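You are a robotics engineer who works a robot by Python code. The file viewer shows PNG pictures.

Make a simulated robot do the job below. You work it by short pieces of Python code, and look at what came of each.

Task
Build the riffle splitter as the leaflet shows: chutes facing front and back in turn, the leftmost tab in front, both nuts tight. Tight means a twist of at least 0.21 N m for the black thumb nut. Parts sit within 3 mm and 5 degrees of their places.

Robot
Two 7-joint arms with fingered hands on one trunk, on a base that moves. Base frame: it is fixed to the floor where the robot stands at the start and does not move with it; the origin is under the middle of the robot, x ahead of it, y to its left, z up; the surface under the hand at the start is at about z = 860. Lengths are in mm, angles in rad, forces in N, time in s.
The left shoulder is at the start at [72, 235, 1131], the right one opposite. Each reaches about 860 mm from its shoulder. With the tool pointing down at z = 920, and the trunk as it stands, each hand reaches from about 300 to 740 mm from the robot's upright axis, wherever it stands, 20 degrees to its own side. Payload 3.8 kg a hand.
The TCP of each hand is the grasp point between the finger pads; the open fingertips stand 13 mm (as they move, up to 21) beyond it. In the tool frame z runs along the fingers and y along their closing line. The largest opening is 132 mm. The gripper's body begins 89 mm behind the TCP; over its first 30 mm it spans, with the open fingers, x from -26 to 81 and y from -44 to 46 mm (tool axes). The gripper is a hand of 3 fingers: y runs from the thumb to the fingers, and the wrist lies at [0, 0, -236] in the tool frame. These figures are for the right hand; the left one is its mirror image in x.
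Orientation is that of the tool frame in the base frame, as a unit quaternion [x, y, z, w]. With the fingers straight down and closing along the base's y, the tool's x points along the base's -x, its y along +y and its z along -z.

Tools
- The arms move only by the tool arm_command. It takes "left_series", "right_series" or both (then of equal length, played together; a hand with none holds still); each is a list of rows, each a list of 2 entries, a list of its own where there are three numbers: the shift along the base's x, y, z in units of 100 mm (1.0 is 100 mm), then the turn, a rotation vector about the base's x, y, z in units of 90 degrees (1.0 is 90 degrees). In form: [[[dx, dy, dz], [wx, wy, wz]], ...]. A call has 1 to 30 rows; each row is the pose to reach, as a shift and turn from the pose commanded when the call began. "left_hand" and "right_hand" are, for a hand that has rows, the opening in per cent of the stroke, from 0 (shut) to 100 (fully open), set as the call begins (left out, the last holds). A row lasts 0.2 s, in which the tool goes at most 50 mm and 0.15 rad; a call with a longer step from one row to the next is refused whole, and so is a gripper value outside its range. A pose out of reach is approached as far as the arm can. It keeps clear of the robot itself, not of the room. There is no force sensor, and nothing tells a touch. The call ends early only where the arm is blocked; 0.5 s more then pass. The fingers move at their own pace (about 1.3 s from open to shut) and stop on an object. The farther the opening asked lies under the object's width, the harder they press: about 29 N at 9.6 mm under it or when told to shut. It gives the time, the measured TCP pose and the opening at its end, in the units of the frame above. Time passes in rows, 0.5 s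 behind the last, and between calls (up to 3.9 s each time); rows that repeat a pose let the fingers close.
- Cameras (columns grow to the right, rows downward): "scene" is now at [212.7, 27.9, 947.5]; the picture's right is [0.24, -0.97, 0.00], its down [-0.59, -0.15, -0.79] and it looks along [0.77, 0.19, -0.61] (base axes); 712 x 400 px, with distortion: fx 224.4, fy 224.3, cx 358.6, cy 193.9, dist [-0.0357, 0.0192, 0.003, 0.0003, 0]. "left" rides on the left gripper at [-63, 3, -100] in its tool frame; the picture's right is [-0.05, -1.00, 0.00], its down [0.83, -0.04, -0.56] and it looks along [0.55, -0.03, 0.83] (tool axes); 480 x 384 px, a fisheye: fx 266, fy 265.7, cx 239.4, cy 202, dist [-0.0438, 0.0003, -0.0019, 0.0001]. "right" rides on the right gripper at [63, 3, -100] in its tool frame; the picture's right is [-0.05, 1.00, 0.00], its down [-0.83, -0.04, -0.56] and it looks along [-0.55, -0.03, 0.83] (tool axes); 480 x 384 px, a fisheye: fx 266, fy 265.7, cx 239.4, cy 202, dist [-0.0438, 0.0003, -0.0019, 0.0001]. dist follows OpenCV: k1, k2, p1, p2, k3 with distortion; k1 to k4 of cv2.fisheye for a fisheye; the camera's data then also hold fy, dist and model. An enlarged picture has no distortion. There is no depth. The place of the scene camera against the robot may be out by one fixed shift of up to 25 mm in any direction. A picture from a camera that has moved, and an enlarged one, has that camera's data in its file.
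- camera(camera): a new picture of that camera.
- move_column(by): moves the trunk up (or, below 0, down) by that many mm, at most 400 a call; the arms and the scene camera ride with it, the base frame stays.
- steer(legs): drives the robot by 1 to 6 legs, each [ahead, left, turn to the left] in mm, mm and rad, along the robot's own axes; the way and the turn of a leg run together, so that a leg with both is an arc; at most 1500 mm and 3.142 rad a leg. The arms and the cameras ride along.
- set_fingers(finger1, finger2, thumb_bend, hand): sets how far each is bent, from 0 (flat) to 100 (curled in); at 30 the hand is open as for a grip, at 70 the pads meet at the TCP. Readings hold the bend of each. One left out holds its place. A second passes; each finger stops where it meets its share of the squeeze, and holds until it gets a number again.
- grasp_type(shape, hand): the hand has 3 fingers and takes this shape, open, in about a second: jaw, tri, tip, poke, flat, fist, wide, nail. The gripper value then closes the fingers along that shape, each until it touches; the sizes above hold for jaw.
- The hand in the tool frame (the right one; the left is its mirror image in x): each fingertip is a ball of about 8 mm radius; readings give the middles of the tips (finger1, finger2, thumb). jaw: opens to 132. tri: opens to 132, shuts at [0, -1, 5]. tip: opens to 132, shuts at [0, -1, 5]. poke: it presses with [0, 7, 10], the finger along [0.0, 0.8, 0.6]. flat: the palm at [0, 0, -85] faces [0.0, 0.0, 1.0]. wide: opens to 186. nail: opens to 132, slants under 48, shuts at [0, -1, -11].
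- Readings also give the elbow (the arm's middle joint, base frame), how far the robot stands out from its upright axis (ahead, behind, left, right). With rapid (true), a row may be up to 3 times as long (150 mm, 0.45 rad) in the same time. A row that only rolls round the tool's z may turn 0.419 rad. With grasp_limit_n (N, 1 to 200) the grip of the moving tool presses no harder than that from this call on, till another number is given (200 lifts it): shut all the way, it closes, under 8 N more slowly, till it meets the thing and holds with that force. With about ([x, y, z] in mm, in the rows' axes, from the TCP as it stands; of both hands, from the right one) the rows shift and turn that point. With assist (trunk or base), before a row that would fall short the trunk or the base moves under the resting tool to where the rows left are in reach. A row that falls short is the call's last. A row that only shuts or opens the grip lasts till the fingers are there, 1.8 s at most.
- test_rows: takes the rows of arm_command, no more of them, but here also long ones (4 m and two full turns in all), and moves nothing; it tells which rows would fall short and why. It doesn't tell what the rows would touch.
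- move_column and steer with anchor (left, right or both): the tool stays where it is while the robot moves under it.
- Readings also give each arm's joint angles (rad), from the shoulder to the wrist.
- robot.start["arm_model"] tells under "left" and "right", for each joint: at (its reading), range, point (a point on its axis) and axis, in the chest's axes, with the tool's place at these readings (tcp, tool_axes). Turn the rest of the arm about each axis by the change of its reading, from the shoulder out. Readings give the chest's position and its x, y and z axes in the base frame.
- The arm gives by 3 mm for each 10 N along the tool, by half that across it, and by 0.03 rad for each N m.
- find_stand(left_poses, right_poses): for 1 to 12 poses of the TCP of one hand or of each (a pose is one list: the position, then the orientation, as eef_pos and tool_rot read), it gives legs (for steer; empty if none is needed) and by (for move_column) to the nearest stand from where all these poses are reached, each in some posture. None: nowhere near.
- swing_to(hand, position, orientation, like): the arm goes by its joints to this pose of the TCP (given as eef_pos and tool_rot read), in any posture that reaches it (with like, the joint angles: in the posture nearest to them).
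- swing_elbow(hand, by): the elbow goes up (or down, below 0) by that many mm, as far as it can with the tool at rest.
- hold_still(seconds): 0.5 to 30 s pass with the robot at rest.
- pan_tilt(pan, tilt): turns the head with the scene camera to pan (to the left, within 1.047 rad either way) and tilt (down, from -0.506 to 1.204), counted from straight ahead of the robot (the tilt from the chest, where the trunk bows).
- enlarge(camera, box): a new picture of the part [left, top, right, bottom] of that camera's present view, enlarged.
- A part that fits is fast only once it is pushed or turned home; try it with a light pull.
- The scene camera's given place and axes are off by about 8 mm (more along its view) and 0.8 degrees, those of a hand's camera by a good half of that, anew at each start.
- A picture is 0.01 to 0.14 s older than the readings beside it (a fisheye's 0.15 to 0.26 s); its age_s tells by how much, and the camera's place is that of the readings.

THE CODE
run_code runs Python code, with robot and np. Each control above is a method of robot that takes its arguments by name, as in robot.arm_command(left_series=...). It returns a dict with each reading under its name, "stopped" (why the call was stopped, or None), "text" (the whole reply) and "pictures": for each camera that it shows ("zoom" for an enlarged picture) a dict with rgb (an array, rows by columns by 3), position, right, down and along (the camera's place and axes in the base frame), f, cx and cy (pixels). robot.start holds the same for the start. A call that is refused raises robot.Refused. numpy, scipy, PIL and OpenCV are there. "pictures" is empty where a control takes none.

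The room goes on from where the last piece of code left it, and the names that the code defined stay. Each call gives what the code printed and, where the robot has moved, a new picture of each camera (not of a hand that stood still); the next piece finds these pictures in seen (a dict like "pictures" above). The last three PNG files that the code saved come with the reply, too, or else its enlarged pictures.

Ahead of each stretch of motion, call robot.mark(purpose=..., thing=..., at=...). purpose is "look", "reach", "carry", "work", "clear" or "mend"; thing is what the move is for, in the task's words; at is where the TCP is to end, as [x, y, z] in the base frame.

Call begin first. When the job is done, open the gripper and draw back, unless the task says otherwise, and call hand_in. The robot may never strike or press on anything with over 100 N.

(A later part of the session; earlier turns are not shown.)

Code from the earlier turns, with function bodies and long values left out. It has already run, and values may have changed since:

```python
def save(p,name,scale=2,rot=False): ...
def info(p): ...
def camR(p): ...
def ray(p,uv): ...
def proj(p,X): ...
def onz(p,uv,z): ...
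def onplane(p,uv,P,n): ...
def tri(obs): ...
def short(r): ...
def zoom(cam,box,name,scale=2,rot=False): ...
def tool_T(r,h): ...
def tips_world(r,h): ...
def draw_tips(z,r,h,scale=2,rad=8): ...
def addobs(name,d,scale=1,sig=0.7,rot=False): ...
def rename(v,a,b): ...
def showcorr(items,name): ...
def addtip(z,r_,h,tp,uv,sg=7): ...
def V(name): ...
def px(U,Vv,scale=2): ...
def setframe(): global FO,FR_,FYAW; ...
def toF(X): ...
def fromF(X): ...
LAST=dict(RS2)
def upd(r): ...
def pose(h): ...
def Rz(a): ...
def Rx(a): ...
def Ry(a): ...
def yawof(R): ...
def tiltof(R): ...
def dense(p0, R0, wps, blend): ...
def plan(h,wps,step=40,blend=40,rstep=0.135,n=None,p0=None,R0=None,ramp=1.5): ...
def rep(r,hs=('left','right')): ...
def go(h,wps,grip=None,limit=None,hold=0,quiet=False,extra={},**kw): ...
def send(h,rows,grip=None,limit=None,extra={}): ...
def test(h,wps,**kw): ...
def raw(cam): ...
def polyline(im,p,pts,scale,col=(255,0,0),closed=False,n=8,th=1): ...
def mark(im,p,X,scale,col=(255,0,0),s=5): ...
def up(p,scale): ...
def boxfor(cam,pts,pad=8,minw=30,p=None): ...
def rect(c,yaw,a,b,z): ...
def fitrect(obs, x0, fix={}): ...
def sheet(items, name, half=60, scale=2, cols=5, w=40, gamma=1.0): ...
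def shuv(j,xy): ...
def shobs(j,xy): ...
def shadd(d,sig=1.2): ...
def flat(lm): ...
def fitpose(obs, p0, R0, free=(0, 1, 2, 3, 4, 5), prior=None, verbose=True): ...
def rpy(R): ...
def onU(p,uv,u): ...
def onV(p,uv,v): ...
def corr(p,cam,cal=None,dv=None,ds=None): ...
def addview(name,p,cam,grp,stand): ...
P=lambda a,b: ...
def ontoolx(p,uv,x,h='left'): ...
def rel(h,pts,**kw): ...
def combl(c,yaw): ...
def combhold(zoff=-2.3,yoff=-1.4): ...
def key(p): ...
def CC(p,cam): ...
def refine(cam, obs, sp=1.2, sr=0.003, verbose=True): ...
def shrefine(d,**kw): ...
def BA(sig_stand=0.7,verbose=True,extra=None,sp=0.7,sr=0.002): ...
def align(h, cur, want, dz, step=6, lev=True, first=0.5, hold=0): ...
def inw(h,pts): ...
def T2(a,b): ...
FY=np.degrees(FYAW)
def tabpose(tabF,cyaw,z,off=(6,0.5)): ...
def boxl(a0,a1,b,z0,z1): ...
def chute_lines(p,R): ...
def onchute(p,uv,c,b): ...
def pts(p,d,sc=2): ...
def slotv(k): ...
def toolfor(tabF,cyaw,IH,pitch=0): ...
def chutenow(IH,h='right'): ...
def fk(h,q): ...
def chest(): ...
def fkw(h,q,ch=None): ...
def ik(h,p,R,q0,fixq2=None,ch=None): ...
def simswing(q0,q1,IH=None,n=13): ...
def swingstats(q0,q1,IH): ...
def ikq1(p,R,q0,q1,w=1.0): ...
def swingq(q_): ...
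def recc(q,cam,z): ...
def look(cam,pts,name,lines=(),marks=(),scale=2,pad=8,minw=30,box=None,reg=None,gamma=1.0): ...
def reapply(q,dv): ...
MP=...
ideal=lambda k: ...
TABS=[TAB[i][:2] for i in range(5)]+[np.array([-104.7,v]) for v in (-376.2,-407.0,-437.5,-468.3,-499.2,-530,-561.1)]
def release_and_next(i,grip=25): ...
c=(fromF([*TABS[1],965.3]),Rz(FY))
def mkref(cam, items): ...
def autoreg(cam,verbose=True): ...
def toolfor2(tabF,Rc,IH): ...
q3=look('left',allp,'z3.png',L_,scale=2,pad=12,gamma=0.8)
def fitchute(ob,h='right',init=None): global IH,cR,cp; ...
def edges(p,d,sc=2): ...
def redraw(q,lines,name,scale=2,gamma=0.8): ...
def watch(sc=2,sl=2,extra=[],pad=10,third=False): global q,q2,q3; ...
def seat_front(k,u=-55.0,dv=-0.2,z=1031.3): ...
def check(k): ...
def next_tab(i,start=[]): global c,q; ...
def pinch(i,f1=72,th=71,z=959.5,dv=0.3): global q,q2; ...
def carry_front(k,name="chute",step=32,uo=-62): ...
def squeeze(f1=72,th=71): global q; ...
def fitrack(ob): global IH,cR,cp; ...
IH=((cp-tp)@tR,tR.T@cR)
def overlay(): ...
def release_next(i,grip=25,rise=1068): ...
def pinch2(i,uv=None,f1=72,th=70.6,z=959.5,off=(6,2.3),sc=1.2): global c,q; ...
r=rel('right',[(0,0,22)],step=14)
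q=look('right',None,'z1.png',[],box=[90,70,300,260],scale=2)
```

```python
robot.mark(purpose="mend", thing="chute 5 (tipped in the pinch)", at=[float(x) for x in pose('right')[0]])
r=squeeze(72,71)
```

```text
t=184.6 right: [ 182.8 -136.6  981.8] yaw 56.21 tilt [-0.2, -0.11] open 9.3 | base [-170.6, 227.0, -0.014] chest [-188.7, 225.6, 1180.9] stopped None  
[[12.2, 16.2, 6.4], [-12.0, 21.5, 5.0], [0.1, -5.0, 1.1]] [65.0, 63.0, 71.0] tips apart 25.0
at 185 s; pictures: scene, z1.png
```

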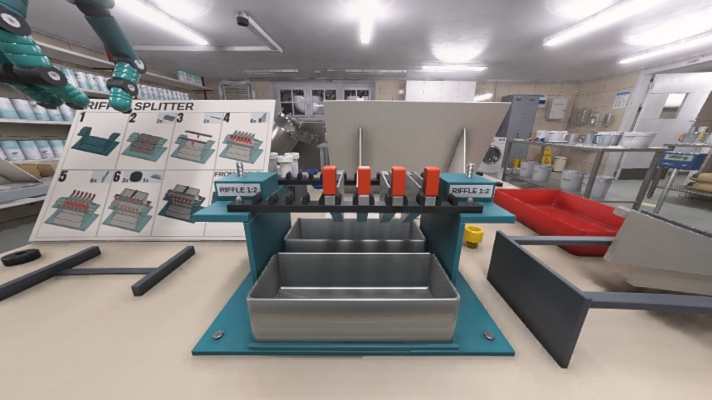

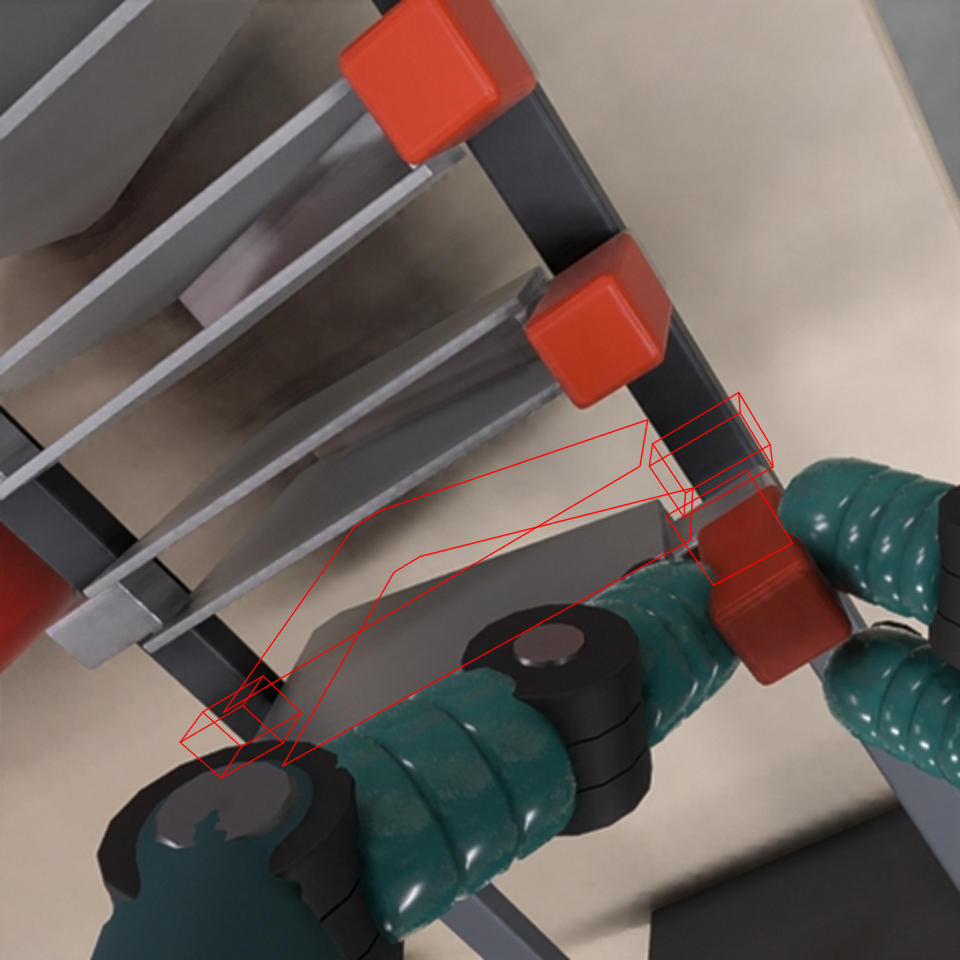

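```python
ob=pts(q,{'tNR':(808,552),'tNL':(855,634),'tFL':(763,688),'tFR':(708,604),'pbR':(659,499),'dnR':(343,609),'dR':(312,632)})
IH4=IH
cp,cR=fitpose(ob,*chutenow(IH4),prior=[8,8,3,6,10,6]); tp,tR=pose('right'); IH=((cp-tp)@tR,tR.T@cR); print('tab',toF(cp),'rpy',rpy(FR_.T@cR),'in hand',IH[0])
autoreg('scene',False)
q2=look('scene',None,'z2.png',chute_lines(cp,cR),box=[582,190,712,320],scale=1.3)
```

```text
res [ 0.1 -0.3  0.1  0.2  0.2  0.3 -0.6  0.1  0.2 -0.3 -0.3 -0.1  0.3  0.1  0.3 -0.1  0.   0.6  0.2 -0.6]
tab [-110.7 -341.8  988.5] rpy [1.14, -5.89, 1.09] in hand [ 5.2  7.7 -6.6]
at 185 s; pictures: z2.png
```

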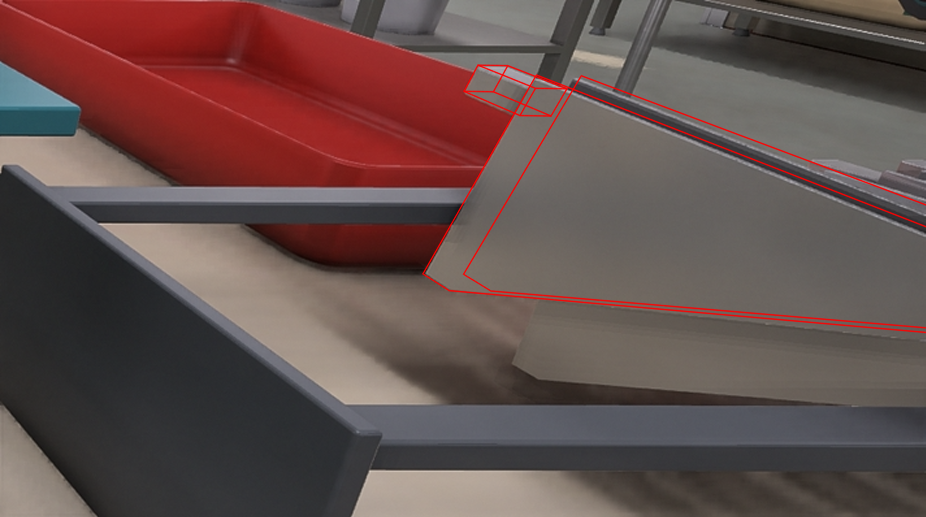

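```python
carry_front(3,"chute 5 (tab in front)")
```

```text
t=189.3 right: [ 266.9  255.6 1052.7] yaw 55.23 tilt [-5.92, -0.77] open 9.8 | base [-170.6, 227.0, -0.014] chest [-190.9, 225.9, 1183.1] stopped None  
[[12.7, 20.0, 7.3], [-12.0, 21.5, 5.0], [-0.2, 0.5, -2.2]]
at 189 s; pictures: scene, right, z2.png, z3.png
```

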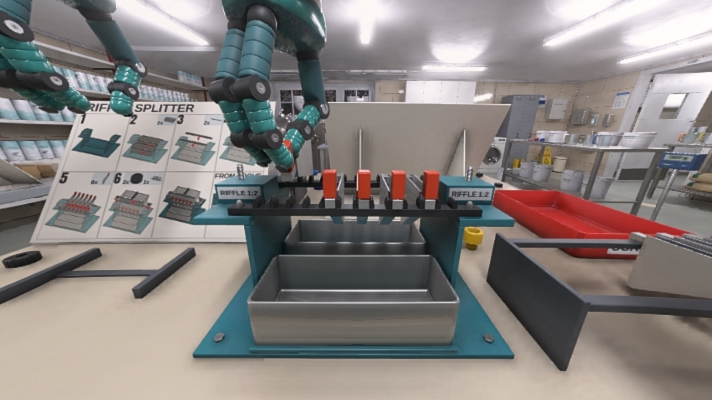

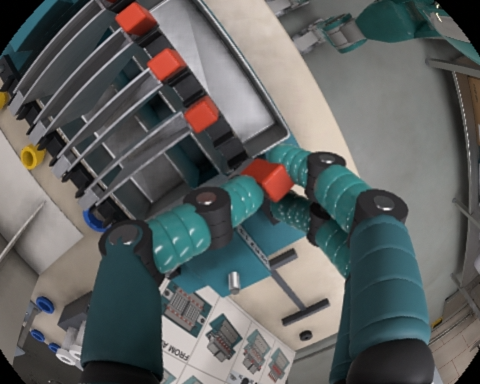

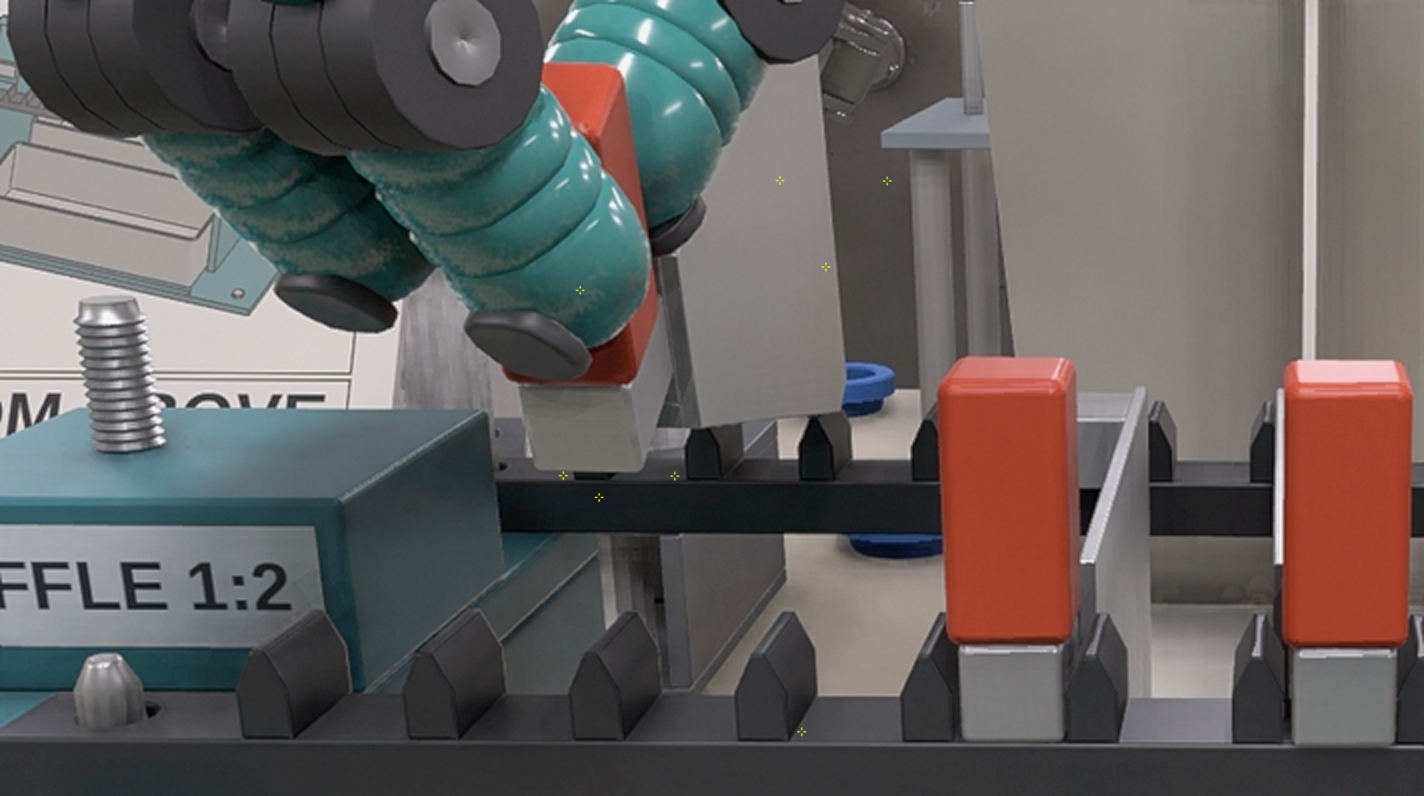

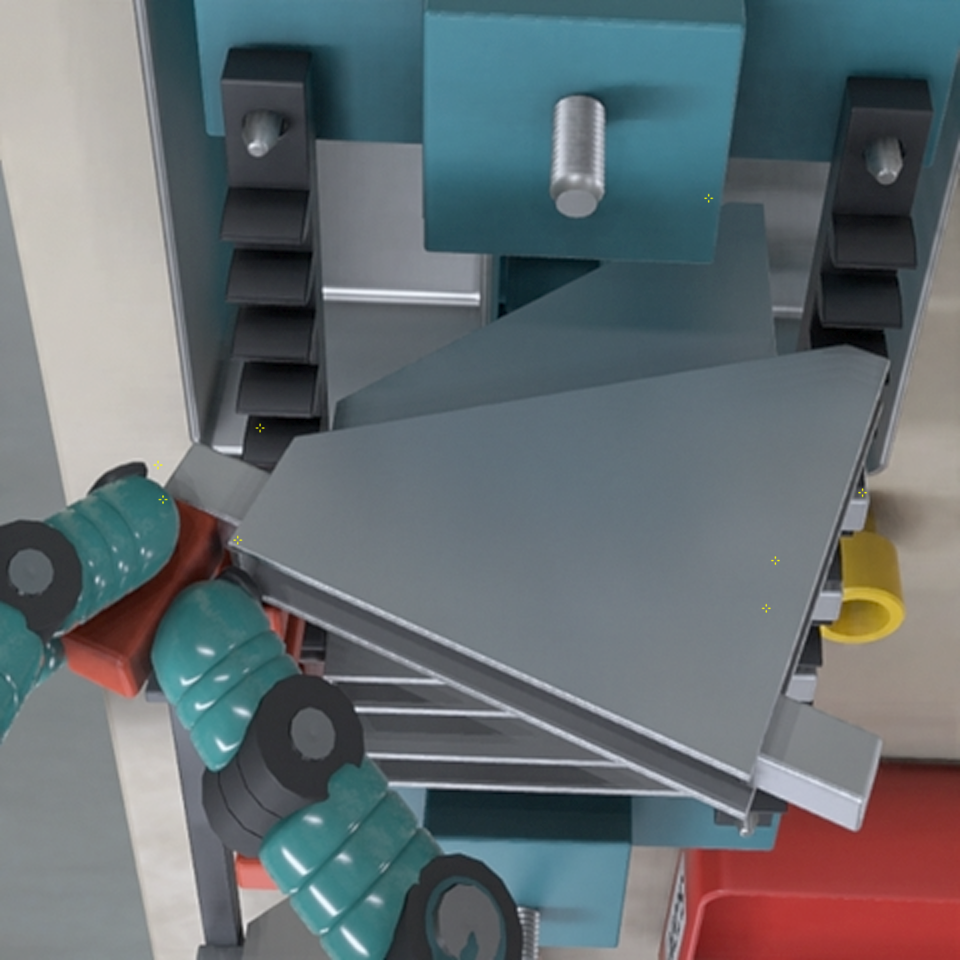

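```python
import linecache
print(toolfor2.__code__.co_filename, release_next.__code__.co_filename)
ks=[k for k in linecache.cache if 'set_fingers' in ''.join(linecache.cache[k][2] if len(linecache.cache[k])>2 else [])]
print(ks)
```

```text
code104 code128
['code77', 'code98', 'code99', 'code110', 'code112', 'code121', 'code134']
at 189 s; pictures: none, as the robot has not moved
```

```python
ob=pts(q2,{'nlTL':(519,387),'nlTR':(632,386),'nlBL':(535,470),'nlBR':(644,470),'pbR':(700,426),'pnR':(676,257),'dnR':(838,411),'dR':(846,386)})+pts(q3,{'pbL':(294,436),'pnL':(229,543),'dnL':(848,346),'dL':(890,361),'pfL':(752,779),'pfR':(746,816),'flBL':(882,738),'flTL':(866,797),'flTR':(858,829),'nlBL':(195,443)})
cn=chutenow(IH); fitchute(ob,init=(cn[0],cn[1]@Ry(-20))); overlay()
print(slotv(3),{k:toF(cp+cR@np.array(MP[k])) for k in ('dL','dR','dnL','dnR','pbL','pbR','pfR','flBR')})
p_,R_=toolfor([-55,slotv(3),1031],0,IH); print(tiltof(R_),yawof(R_),[toF(p_+R_@np.array(t)) for t in LAST['right_fingertips']]); print(LAST['right_joint angles'])
```

```text
res [-0.1  0.3  0.   0.4  0.2  0.1  0.2  0.1  0.2 -0.3 -0.5 -0.2  0.6 -0.2 -0.5 -0.6 -0.4  0.2 -0.2 -0.2  0.8  0.5  0.2  0.8  0.6 -0.2 -0.5 -0.7  0.1  0.5 -0.2
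 -0.2 -0.5 -0.   0.1 -0.1]
tab [ -69.7   60.6 1058.1] rpy [0.7, -22.89, 2.92] in hand [ 5.3 15.7 -3.8]
56.655 {'dL': array([  58.1,   75.4, 1008.2]), 'dR': array([  58.9,   61.2, 1008. ]), 'dnL': array([  50.3,   75. , 1004.9]), 'dnR': array([  51.1,   60.8, 1004.7]), 'pbL': array([ -43.9,   69.5, 1024.4]), 'pbR': array([ -43.1,   55.3, 1024.2]), 'pfR': array([  29.6,   58.8, 1077. ]), 'flBR': array([  49.8,   62.1, 1070.4])}
[-27.6   0.9] 52.342190468920485 [array([ -67. ,   52.5, 1025. ]), array([ -55.6,   74.1, 1020.7]), array([ -41.9,   53. , 1022.1])]
[1.913, 0.483, -1.381, 1.325, 1.925, -1.611, -1.316]
at 189 s; pictures: z2.png
```

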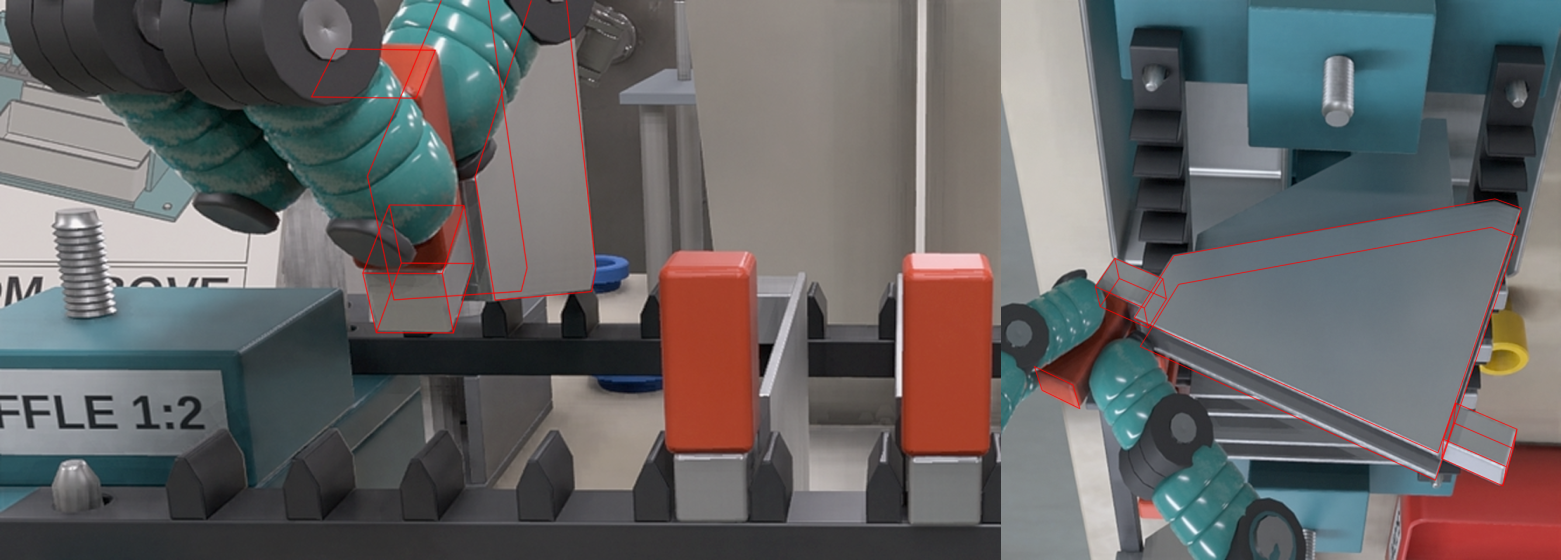

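```python
robot.mark(purpose="mend", thing="chute 5 (tipped in the pinch)", at=[float(x) for x in fromF([-55,slotv(3),1025])])
wp=[toolfor2([-75,60,1071],cR@Ry(3),IH),toolfor2([-72,58,1078],cR@Ry(10),IH),toolfor([-65,slotv(3),1074],0,IH)]
rows=plan('right',wp,step=10,rstep=0.07,blend=5); print(len(rows), robot.test_rows(right_series=rows)['text'][:200])
r=go('right',wp,step=10,rstep=0.07,blend=5); print(r['right_fingertips'],r['right_bend']); watch()
```

```text
8 every row is in reach
right fingertips at the last pose, as now bent (base frame): [[244.0, 254.0, 1068.0], [258.0, 273.0, 1064.0], [269.0, 251.0, 1065.0]]
t=191.3 right: [ 268.   249.8 1063.6] yaw 52.18 tilt [-27.46, 1.02] open 9.2 | base [-170.6, 227.0, -0.014] chest [-190.2, 225.8, 1182.1] stopped None  
[[12.1, 19.1, 8.6], [-12.0, 21.5, 5.0], [-0.2, 0.5, -2.2]] [62.0, 63.0, 74.0]
at 191 s; pictures: scene, right, z2.png, z3.png
```

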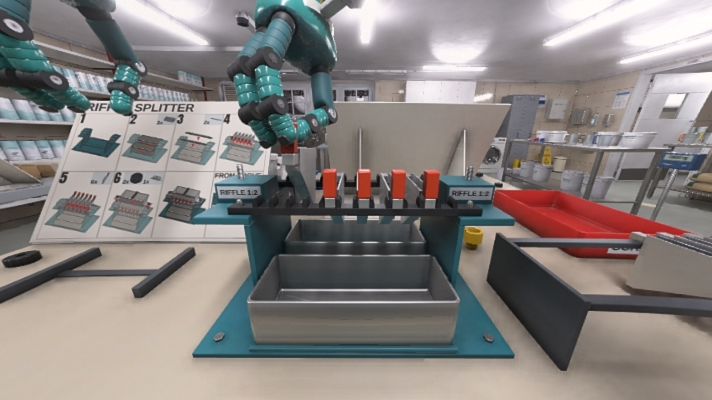

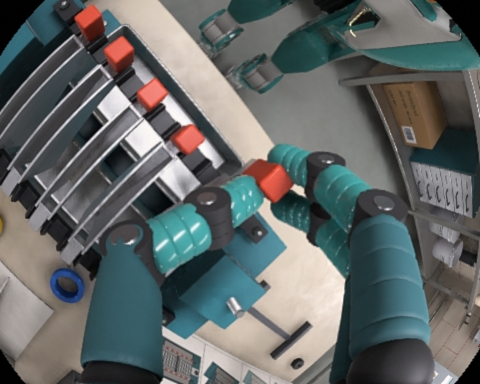

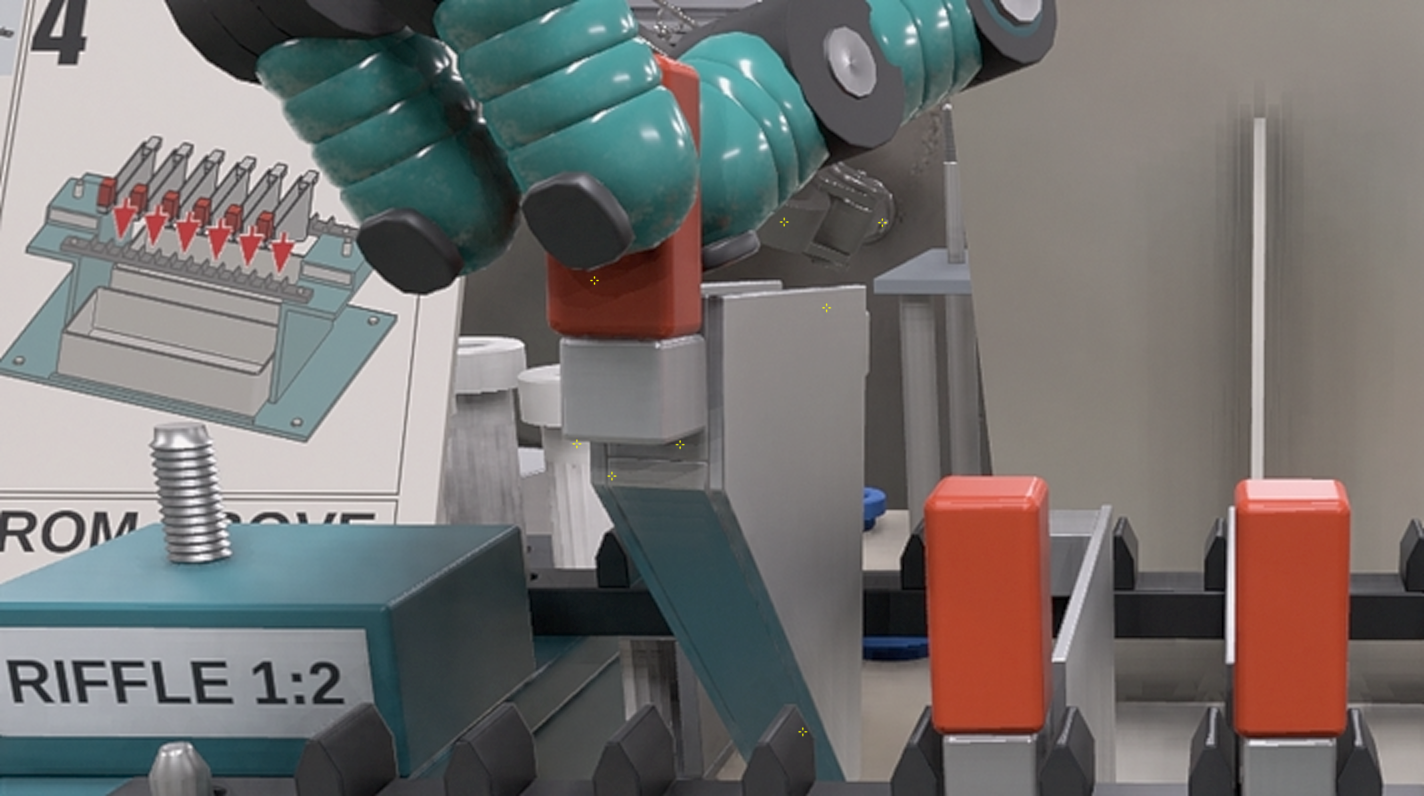

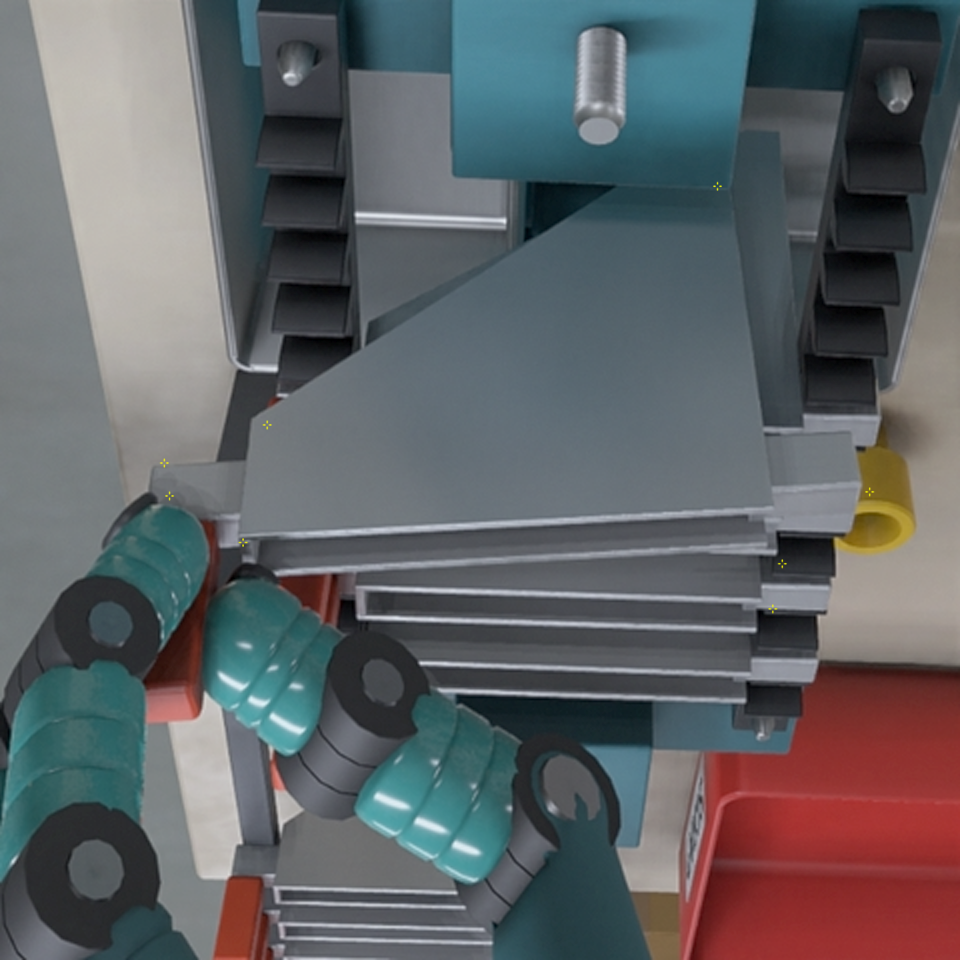

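```python
ob=pts(q2,{'nlTL':(559,339),'nlTR':(658,340),'nlBL':(561,441),'nlBR':(660,443),'pbL':(590,484),'pbR':(724,491),'pnR':(722,295),'pfR':(865,286),'pfL':(772,282)})+pts(q3,{'pbL':(252,418),'pnL':(239,539),'pfL':(774,512),'pfR':(776,555),'flBL':(851,432),'flTL':(861,482),'flTR':(854,531),'nlBL':(152,466)})+edges(q3,[(('pfL','dL'),[(735,215)]),(('pbL','dnL'),[(600,197)])])+edges(q2,[(('pfR','dR'),[(862,720)])])
fitchute(ob); overlay()
p_,R_=toolfor([-55,slotv(3),1031],0,IH); print(tiltof(R_),yawof(R_),[toF(p_+R_@np.array(t)) for t in LAST['right_fingertips']])
```

```text
res [-0.3  0.2  0.4 -0.2 -0.4  0.1  0.1 -0.2 -0.1 -0.  -0.  -0.2 -0.1 -0.4 -0.4 -1.  -0.9 -0.5  0.2  0.2  0.3 -0.   0.   0.1  1.2 -1.2 -0.4  0.3 -0.8 -0.2  1.4
  1.8  0.4 -0.1  0.  -0.4 -0.5]
tab [ -63.4   55.5 1074.6] rpy [2.68, 4.45, 0.69] in hand [ 5.1 14.7 -4.4]
[-23.7  -1.4] 50.863675718552926 [array([ -67.2,   52.6, 1022.5]), array([ -55.6,   74. , 1019.7]), array([ -42.4,   52.9, 1023.2])]
at 191 s; pictures: z2.png
```

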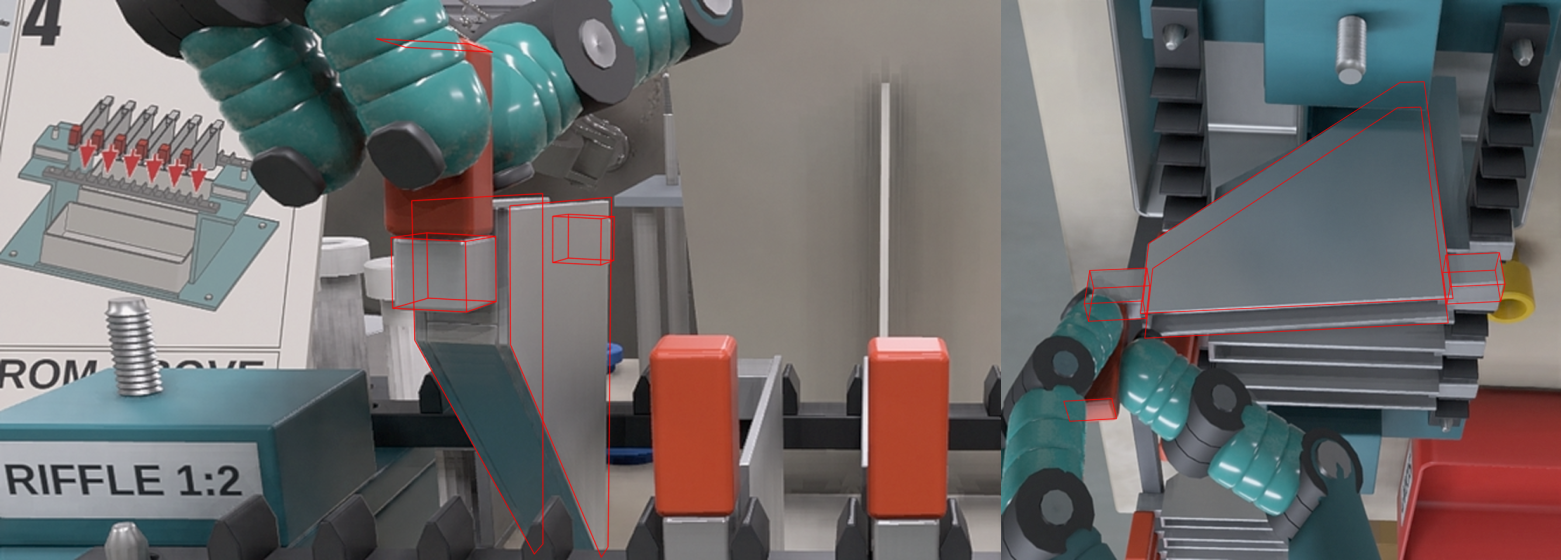

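```python
robot.mark(purpose="carry", thing="chute 5 (tab in front)", at=[float(x) for x in fromF([-55,slotv(3),1025])])
r=go('right',[toolfor([-58,slotv(3),1060],0,IH),toolfor([-55.6,slotv(3),1048],0,IH),toolfor([-55.4,slotv(3),1031.5],0,IH)],blend=3,step=7,rstep=0.05)
check(3)
```

```text
t=193.3 right: [ 276.9  251.  1021.4] yaw 50.93 tilt [-23.73, -1.5] open 9.2 | base [-170.6, 227.0, -0.014] chest [-190.6, 225.6, 1182.3] stopped None
at 193 s; pictures: scene, right, z1.png
```

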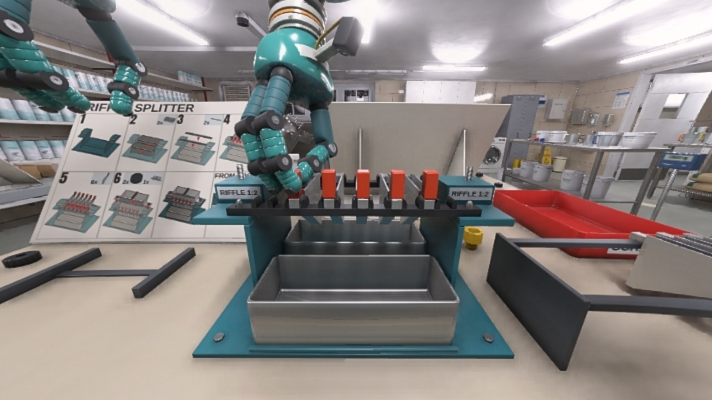

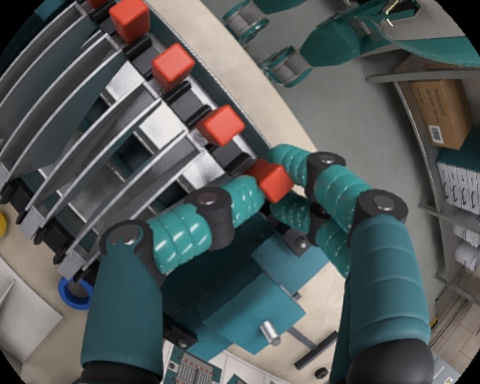

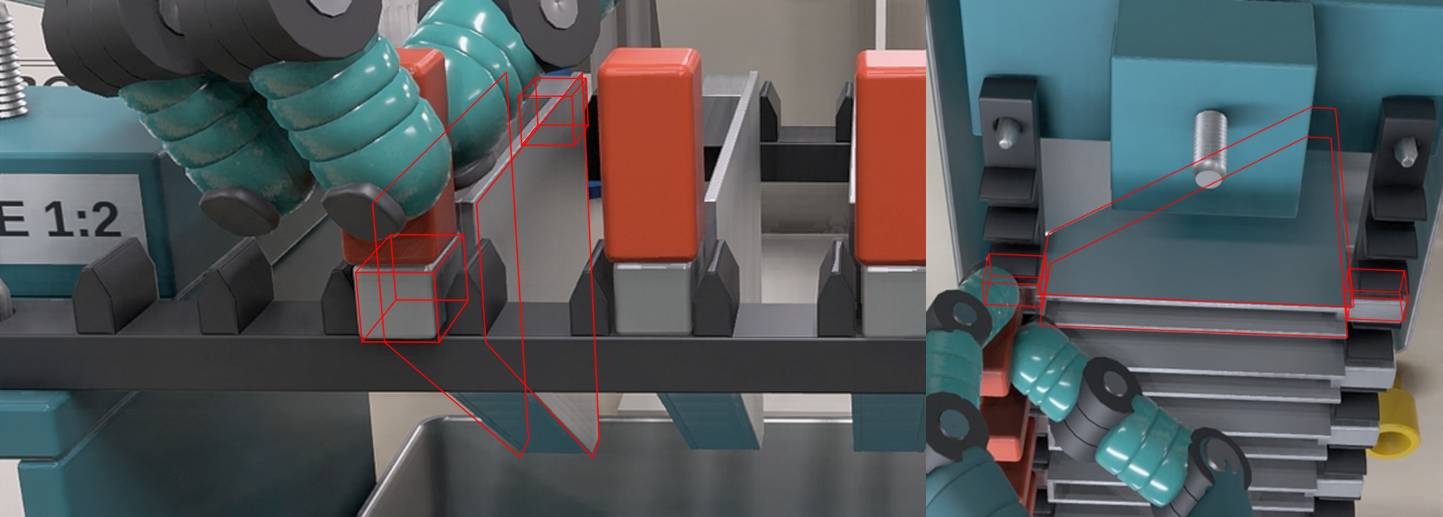

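```python
def release_tilted(i,sgn=1):
    tp,tR=pose('right'); robot.mark(purpose="clear", thing="chute", at=[float(tp[0]),float(tp[1]),1068])
    r=upd(robot.set_fingers(finger1=57,thumb_bend=72,hand='right')); print(r['right_fingertips'],r['right_bend'])
    tp,tR=pose('right')
    r=go('right',[(tp+FR_@[3*sgn,0,3],None),(tp+FR_@[3*sgn,0,48],None)],blend=2,step=25)
    return r
release_tilted(5); r=next_tab(5); check(3)
```

```text
[[12.0, 29.9, 8.4], [-12.0, 21.5, 5.0], [0.2, 0.6, -1.3]] [56.0, 63.0, 74.0]
t=195.7 right: [ 278.9  250.3 1068. ] yaw 50.93 tilt [-23.73, -1.5] open 23.4 | base [-170.6, 227.0, -0.014] chest [-190.5, 225.7, 1182.3] stopped None  
t=198.9 right: [ 180.8 -168.1  983.3] yaw 55.85 tilt [-0.26, -0.01] open 25.7 | base [-170.6, 227.0, -0.014] chest [-191.2, 225.8, 1184.1] stopped None
at 199 s; pictures: scene, right, z2.png, z1.png
```

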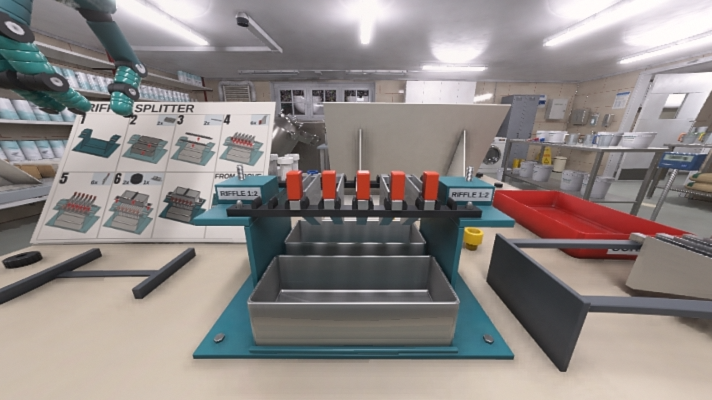

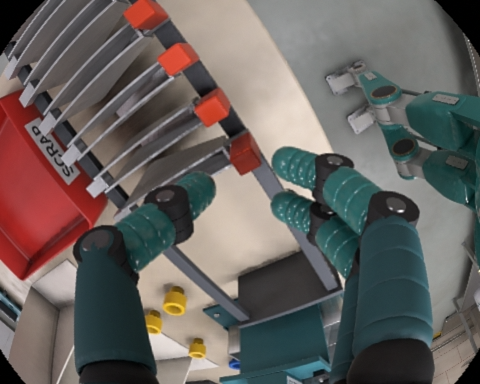

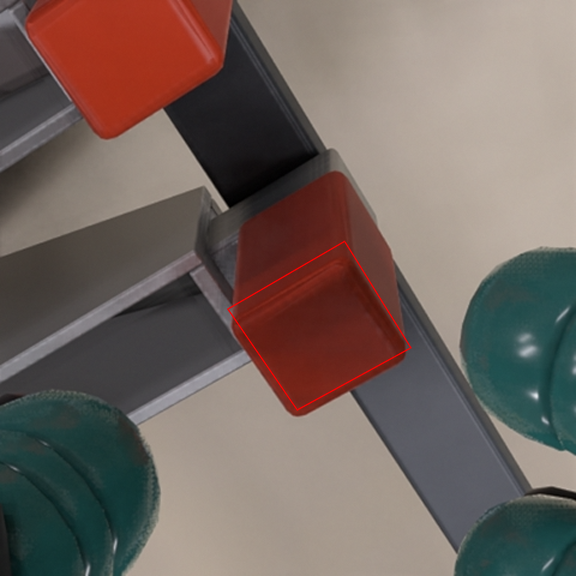

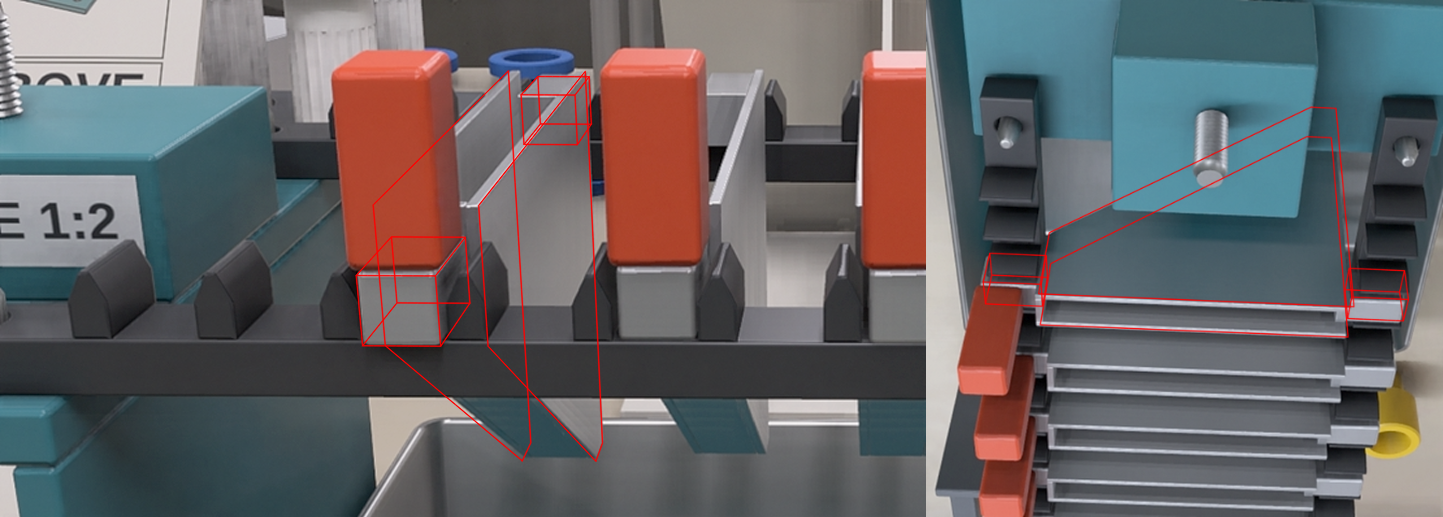

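```python
r=pinch2(5,(321,338),th=71,z=960.5,off=(6,-1.5))
```

```text
tab seen at [-104.3 -375.3] listed [-104.7 -376.2]
t=200.2 right: [ 179.7 -163.   962.4] yaw 56.46 tilt [0.01, -0.26] open 25.7 | base [-170.6, 227.0, -0.014] chest [-188.3, 226.0, 1182.9] stopped None  
t=201.4 right: [ 179.4 -163.5  962.9] yaw 56.46 tilt [0.01, -0.26] open 9.4 | base [-170.6, 227.0, -0.014] chest [-188.5, 225.9, 1182.9] stopped None  
[[11.0, 16.2, 7.1], [-12.0, 21.5, 5.0], [0.1, -5.1, 3.1]] [64.0, 63.0, 70.0] tips apart 24.3
at 201 s; pictures: scene, right, z1.png
```

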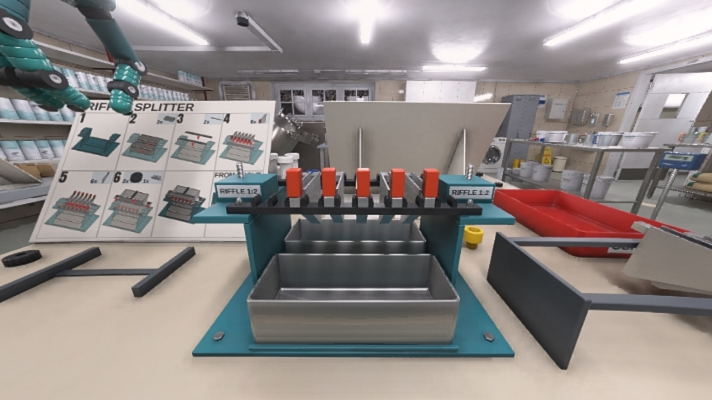

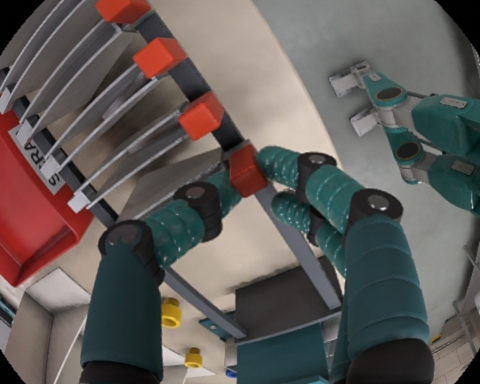

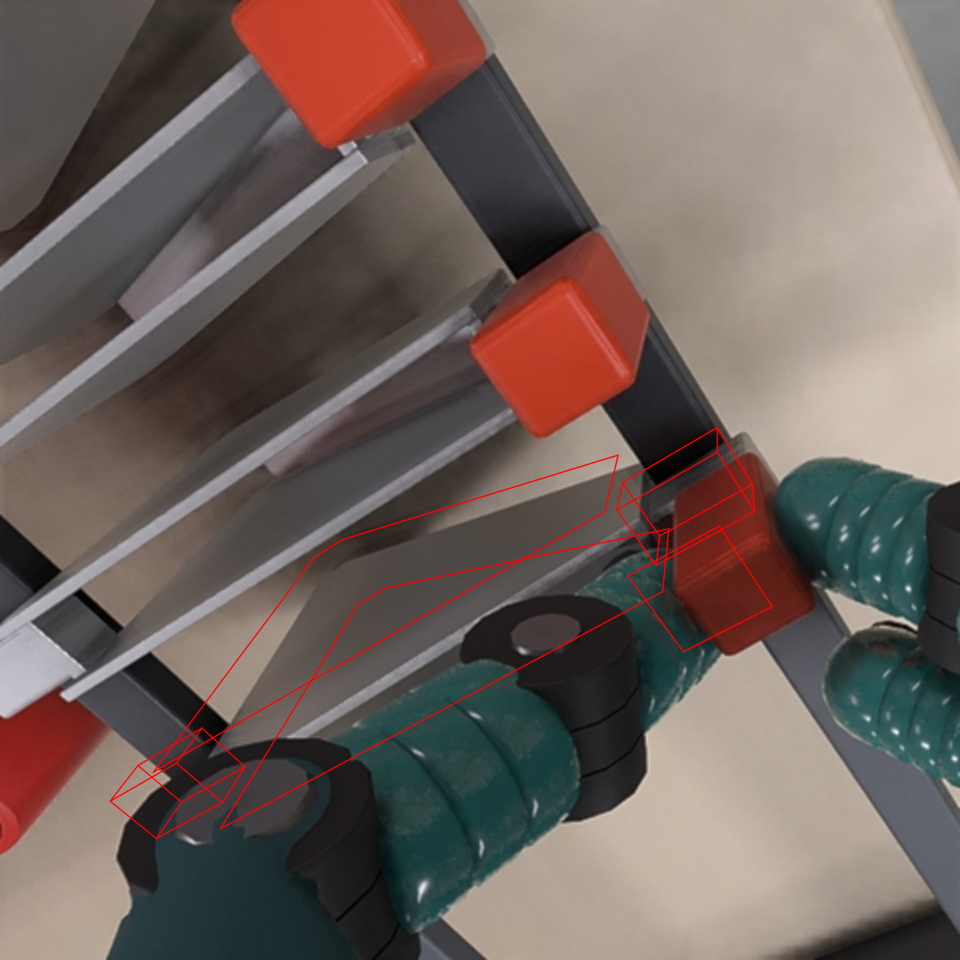

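```python
ob=pts(q,{'tNR':(774,517),'tNL':(819,607),'tFL':(726,658),'tFR':(673,575),'pbR':(641,464),'dnR':(345,561),'dR':(313,581)})
cp,cR=fitpose(ob,*c,prior=[15,10,0.8,4,10,6]); tp,tR=pose('right'); IH=((cp-tp)@tR,tR.T@cR); print('tab',toF(cp),'rpy',rpy(FR_.T@cR),'in hand',IH[0])
```

```text
res [-0.6 -0.7  0.3 -0.   0.6  0.3 -0.1  0.2 -0.1  0.2 -0.2 -0.3  0.2  0.2 -0.3  0.3  0.2  0.1 -0.6 -0.1]
tab [-109.1 -372.6  965.4] rpy [0.59, -3.14, -0.29] in hand [ 7.2  3.7 -2.5]
at 201 s; pictures: none, as the robot has not moved
```

```python
def carry_high(k,name,uo=-64,zh=1110,step=32):
    c_=toF(cp); sv=slotv(k); tgt=fromF([-55,sv,1025])
    robot.mark(purpose="carry", thing=name, at=[float(x) for x in tgt])
    r=go('right',[toolfor([c_[0]+1,c_[1],c_[2]+15],0,IH),toolfor([c_[0]+1,c_[1],1146],0,IH),toolfor([uo,sv,1146],0,IH),toolfor([uo,sv,zh],0,IH)],blend=[6,55,18],step=step)
    print(r['right_fingertips']); watch()
carry_high(1,"chute 6 (tab in front)")
```

```text
t=206.2 right: [ 264.7  292.7 1104.5] yaw 56.87 tilt [-3.22, -0.31] open 9.3 | base [-170.6, 227.0, -0.014] chest [-191.0, 225.8, 1183.2] stopped None  
[[12.1, 18.1, 7.8], [-12.0, 21.5, 5.0], [-0.4, -2.5, 1.7]]
at 206 s; pictures: scene, right, z2.png, z3.png
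```

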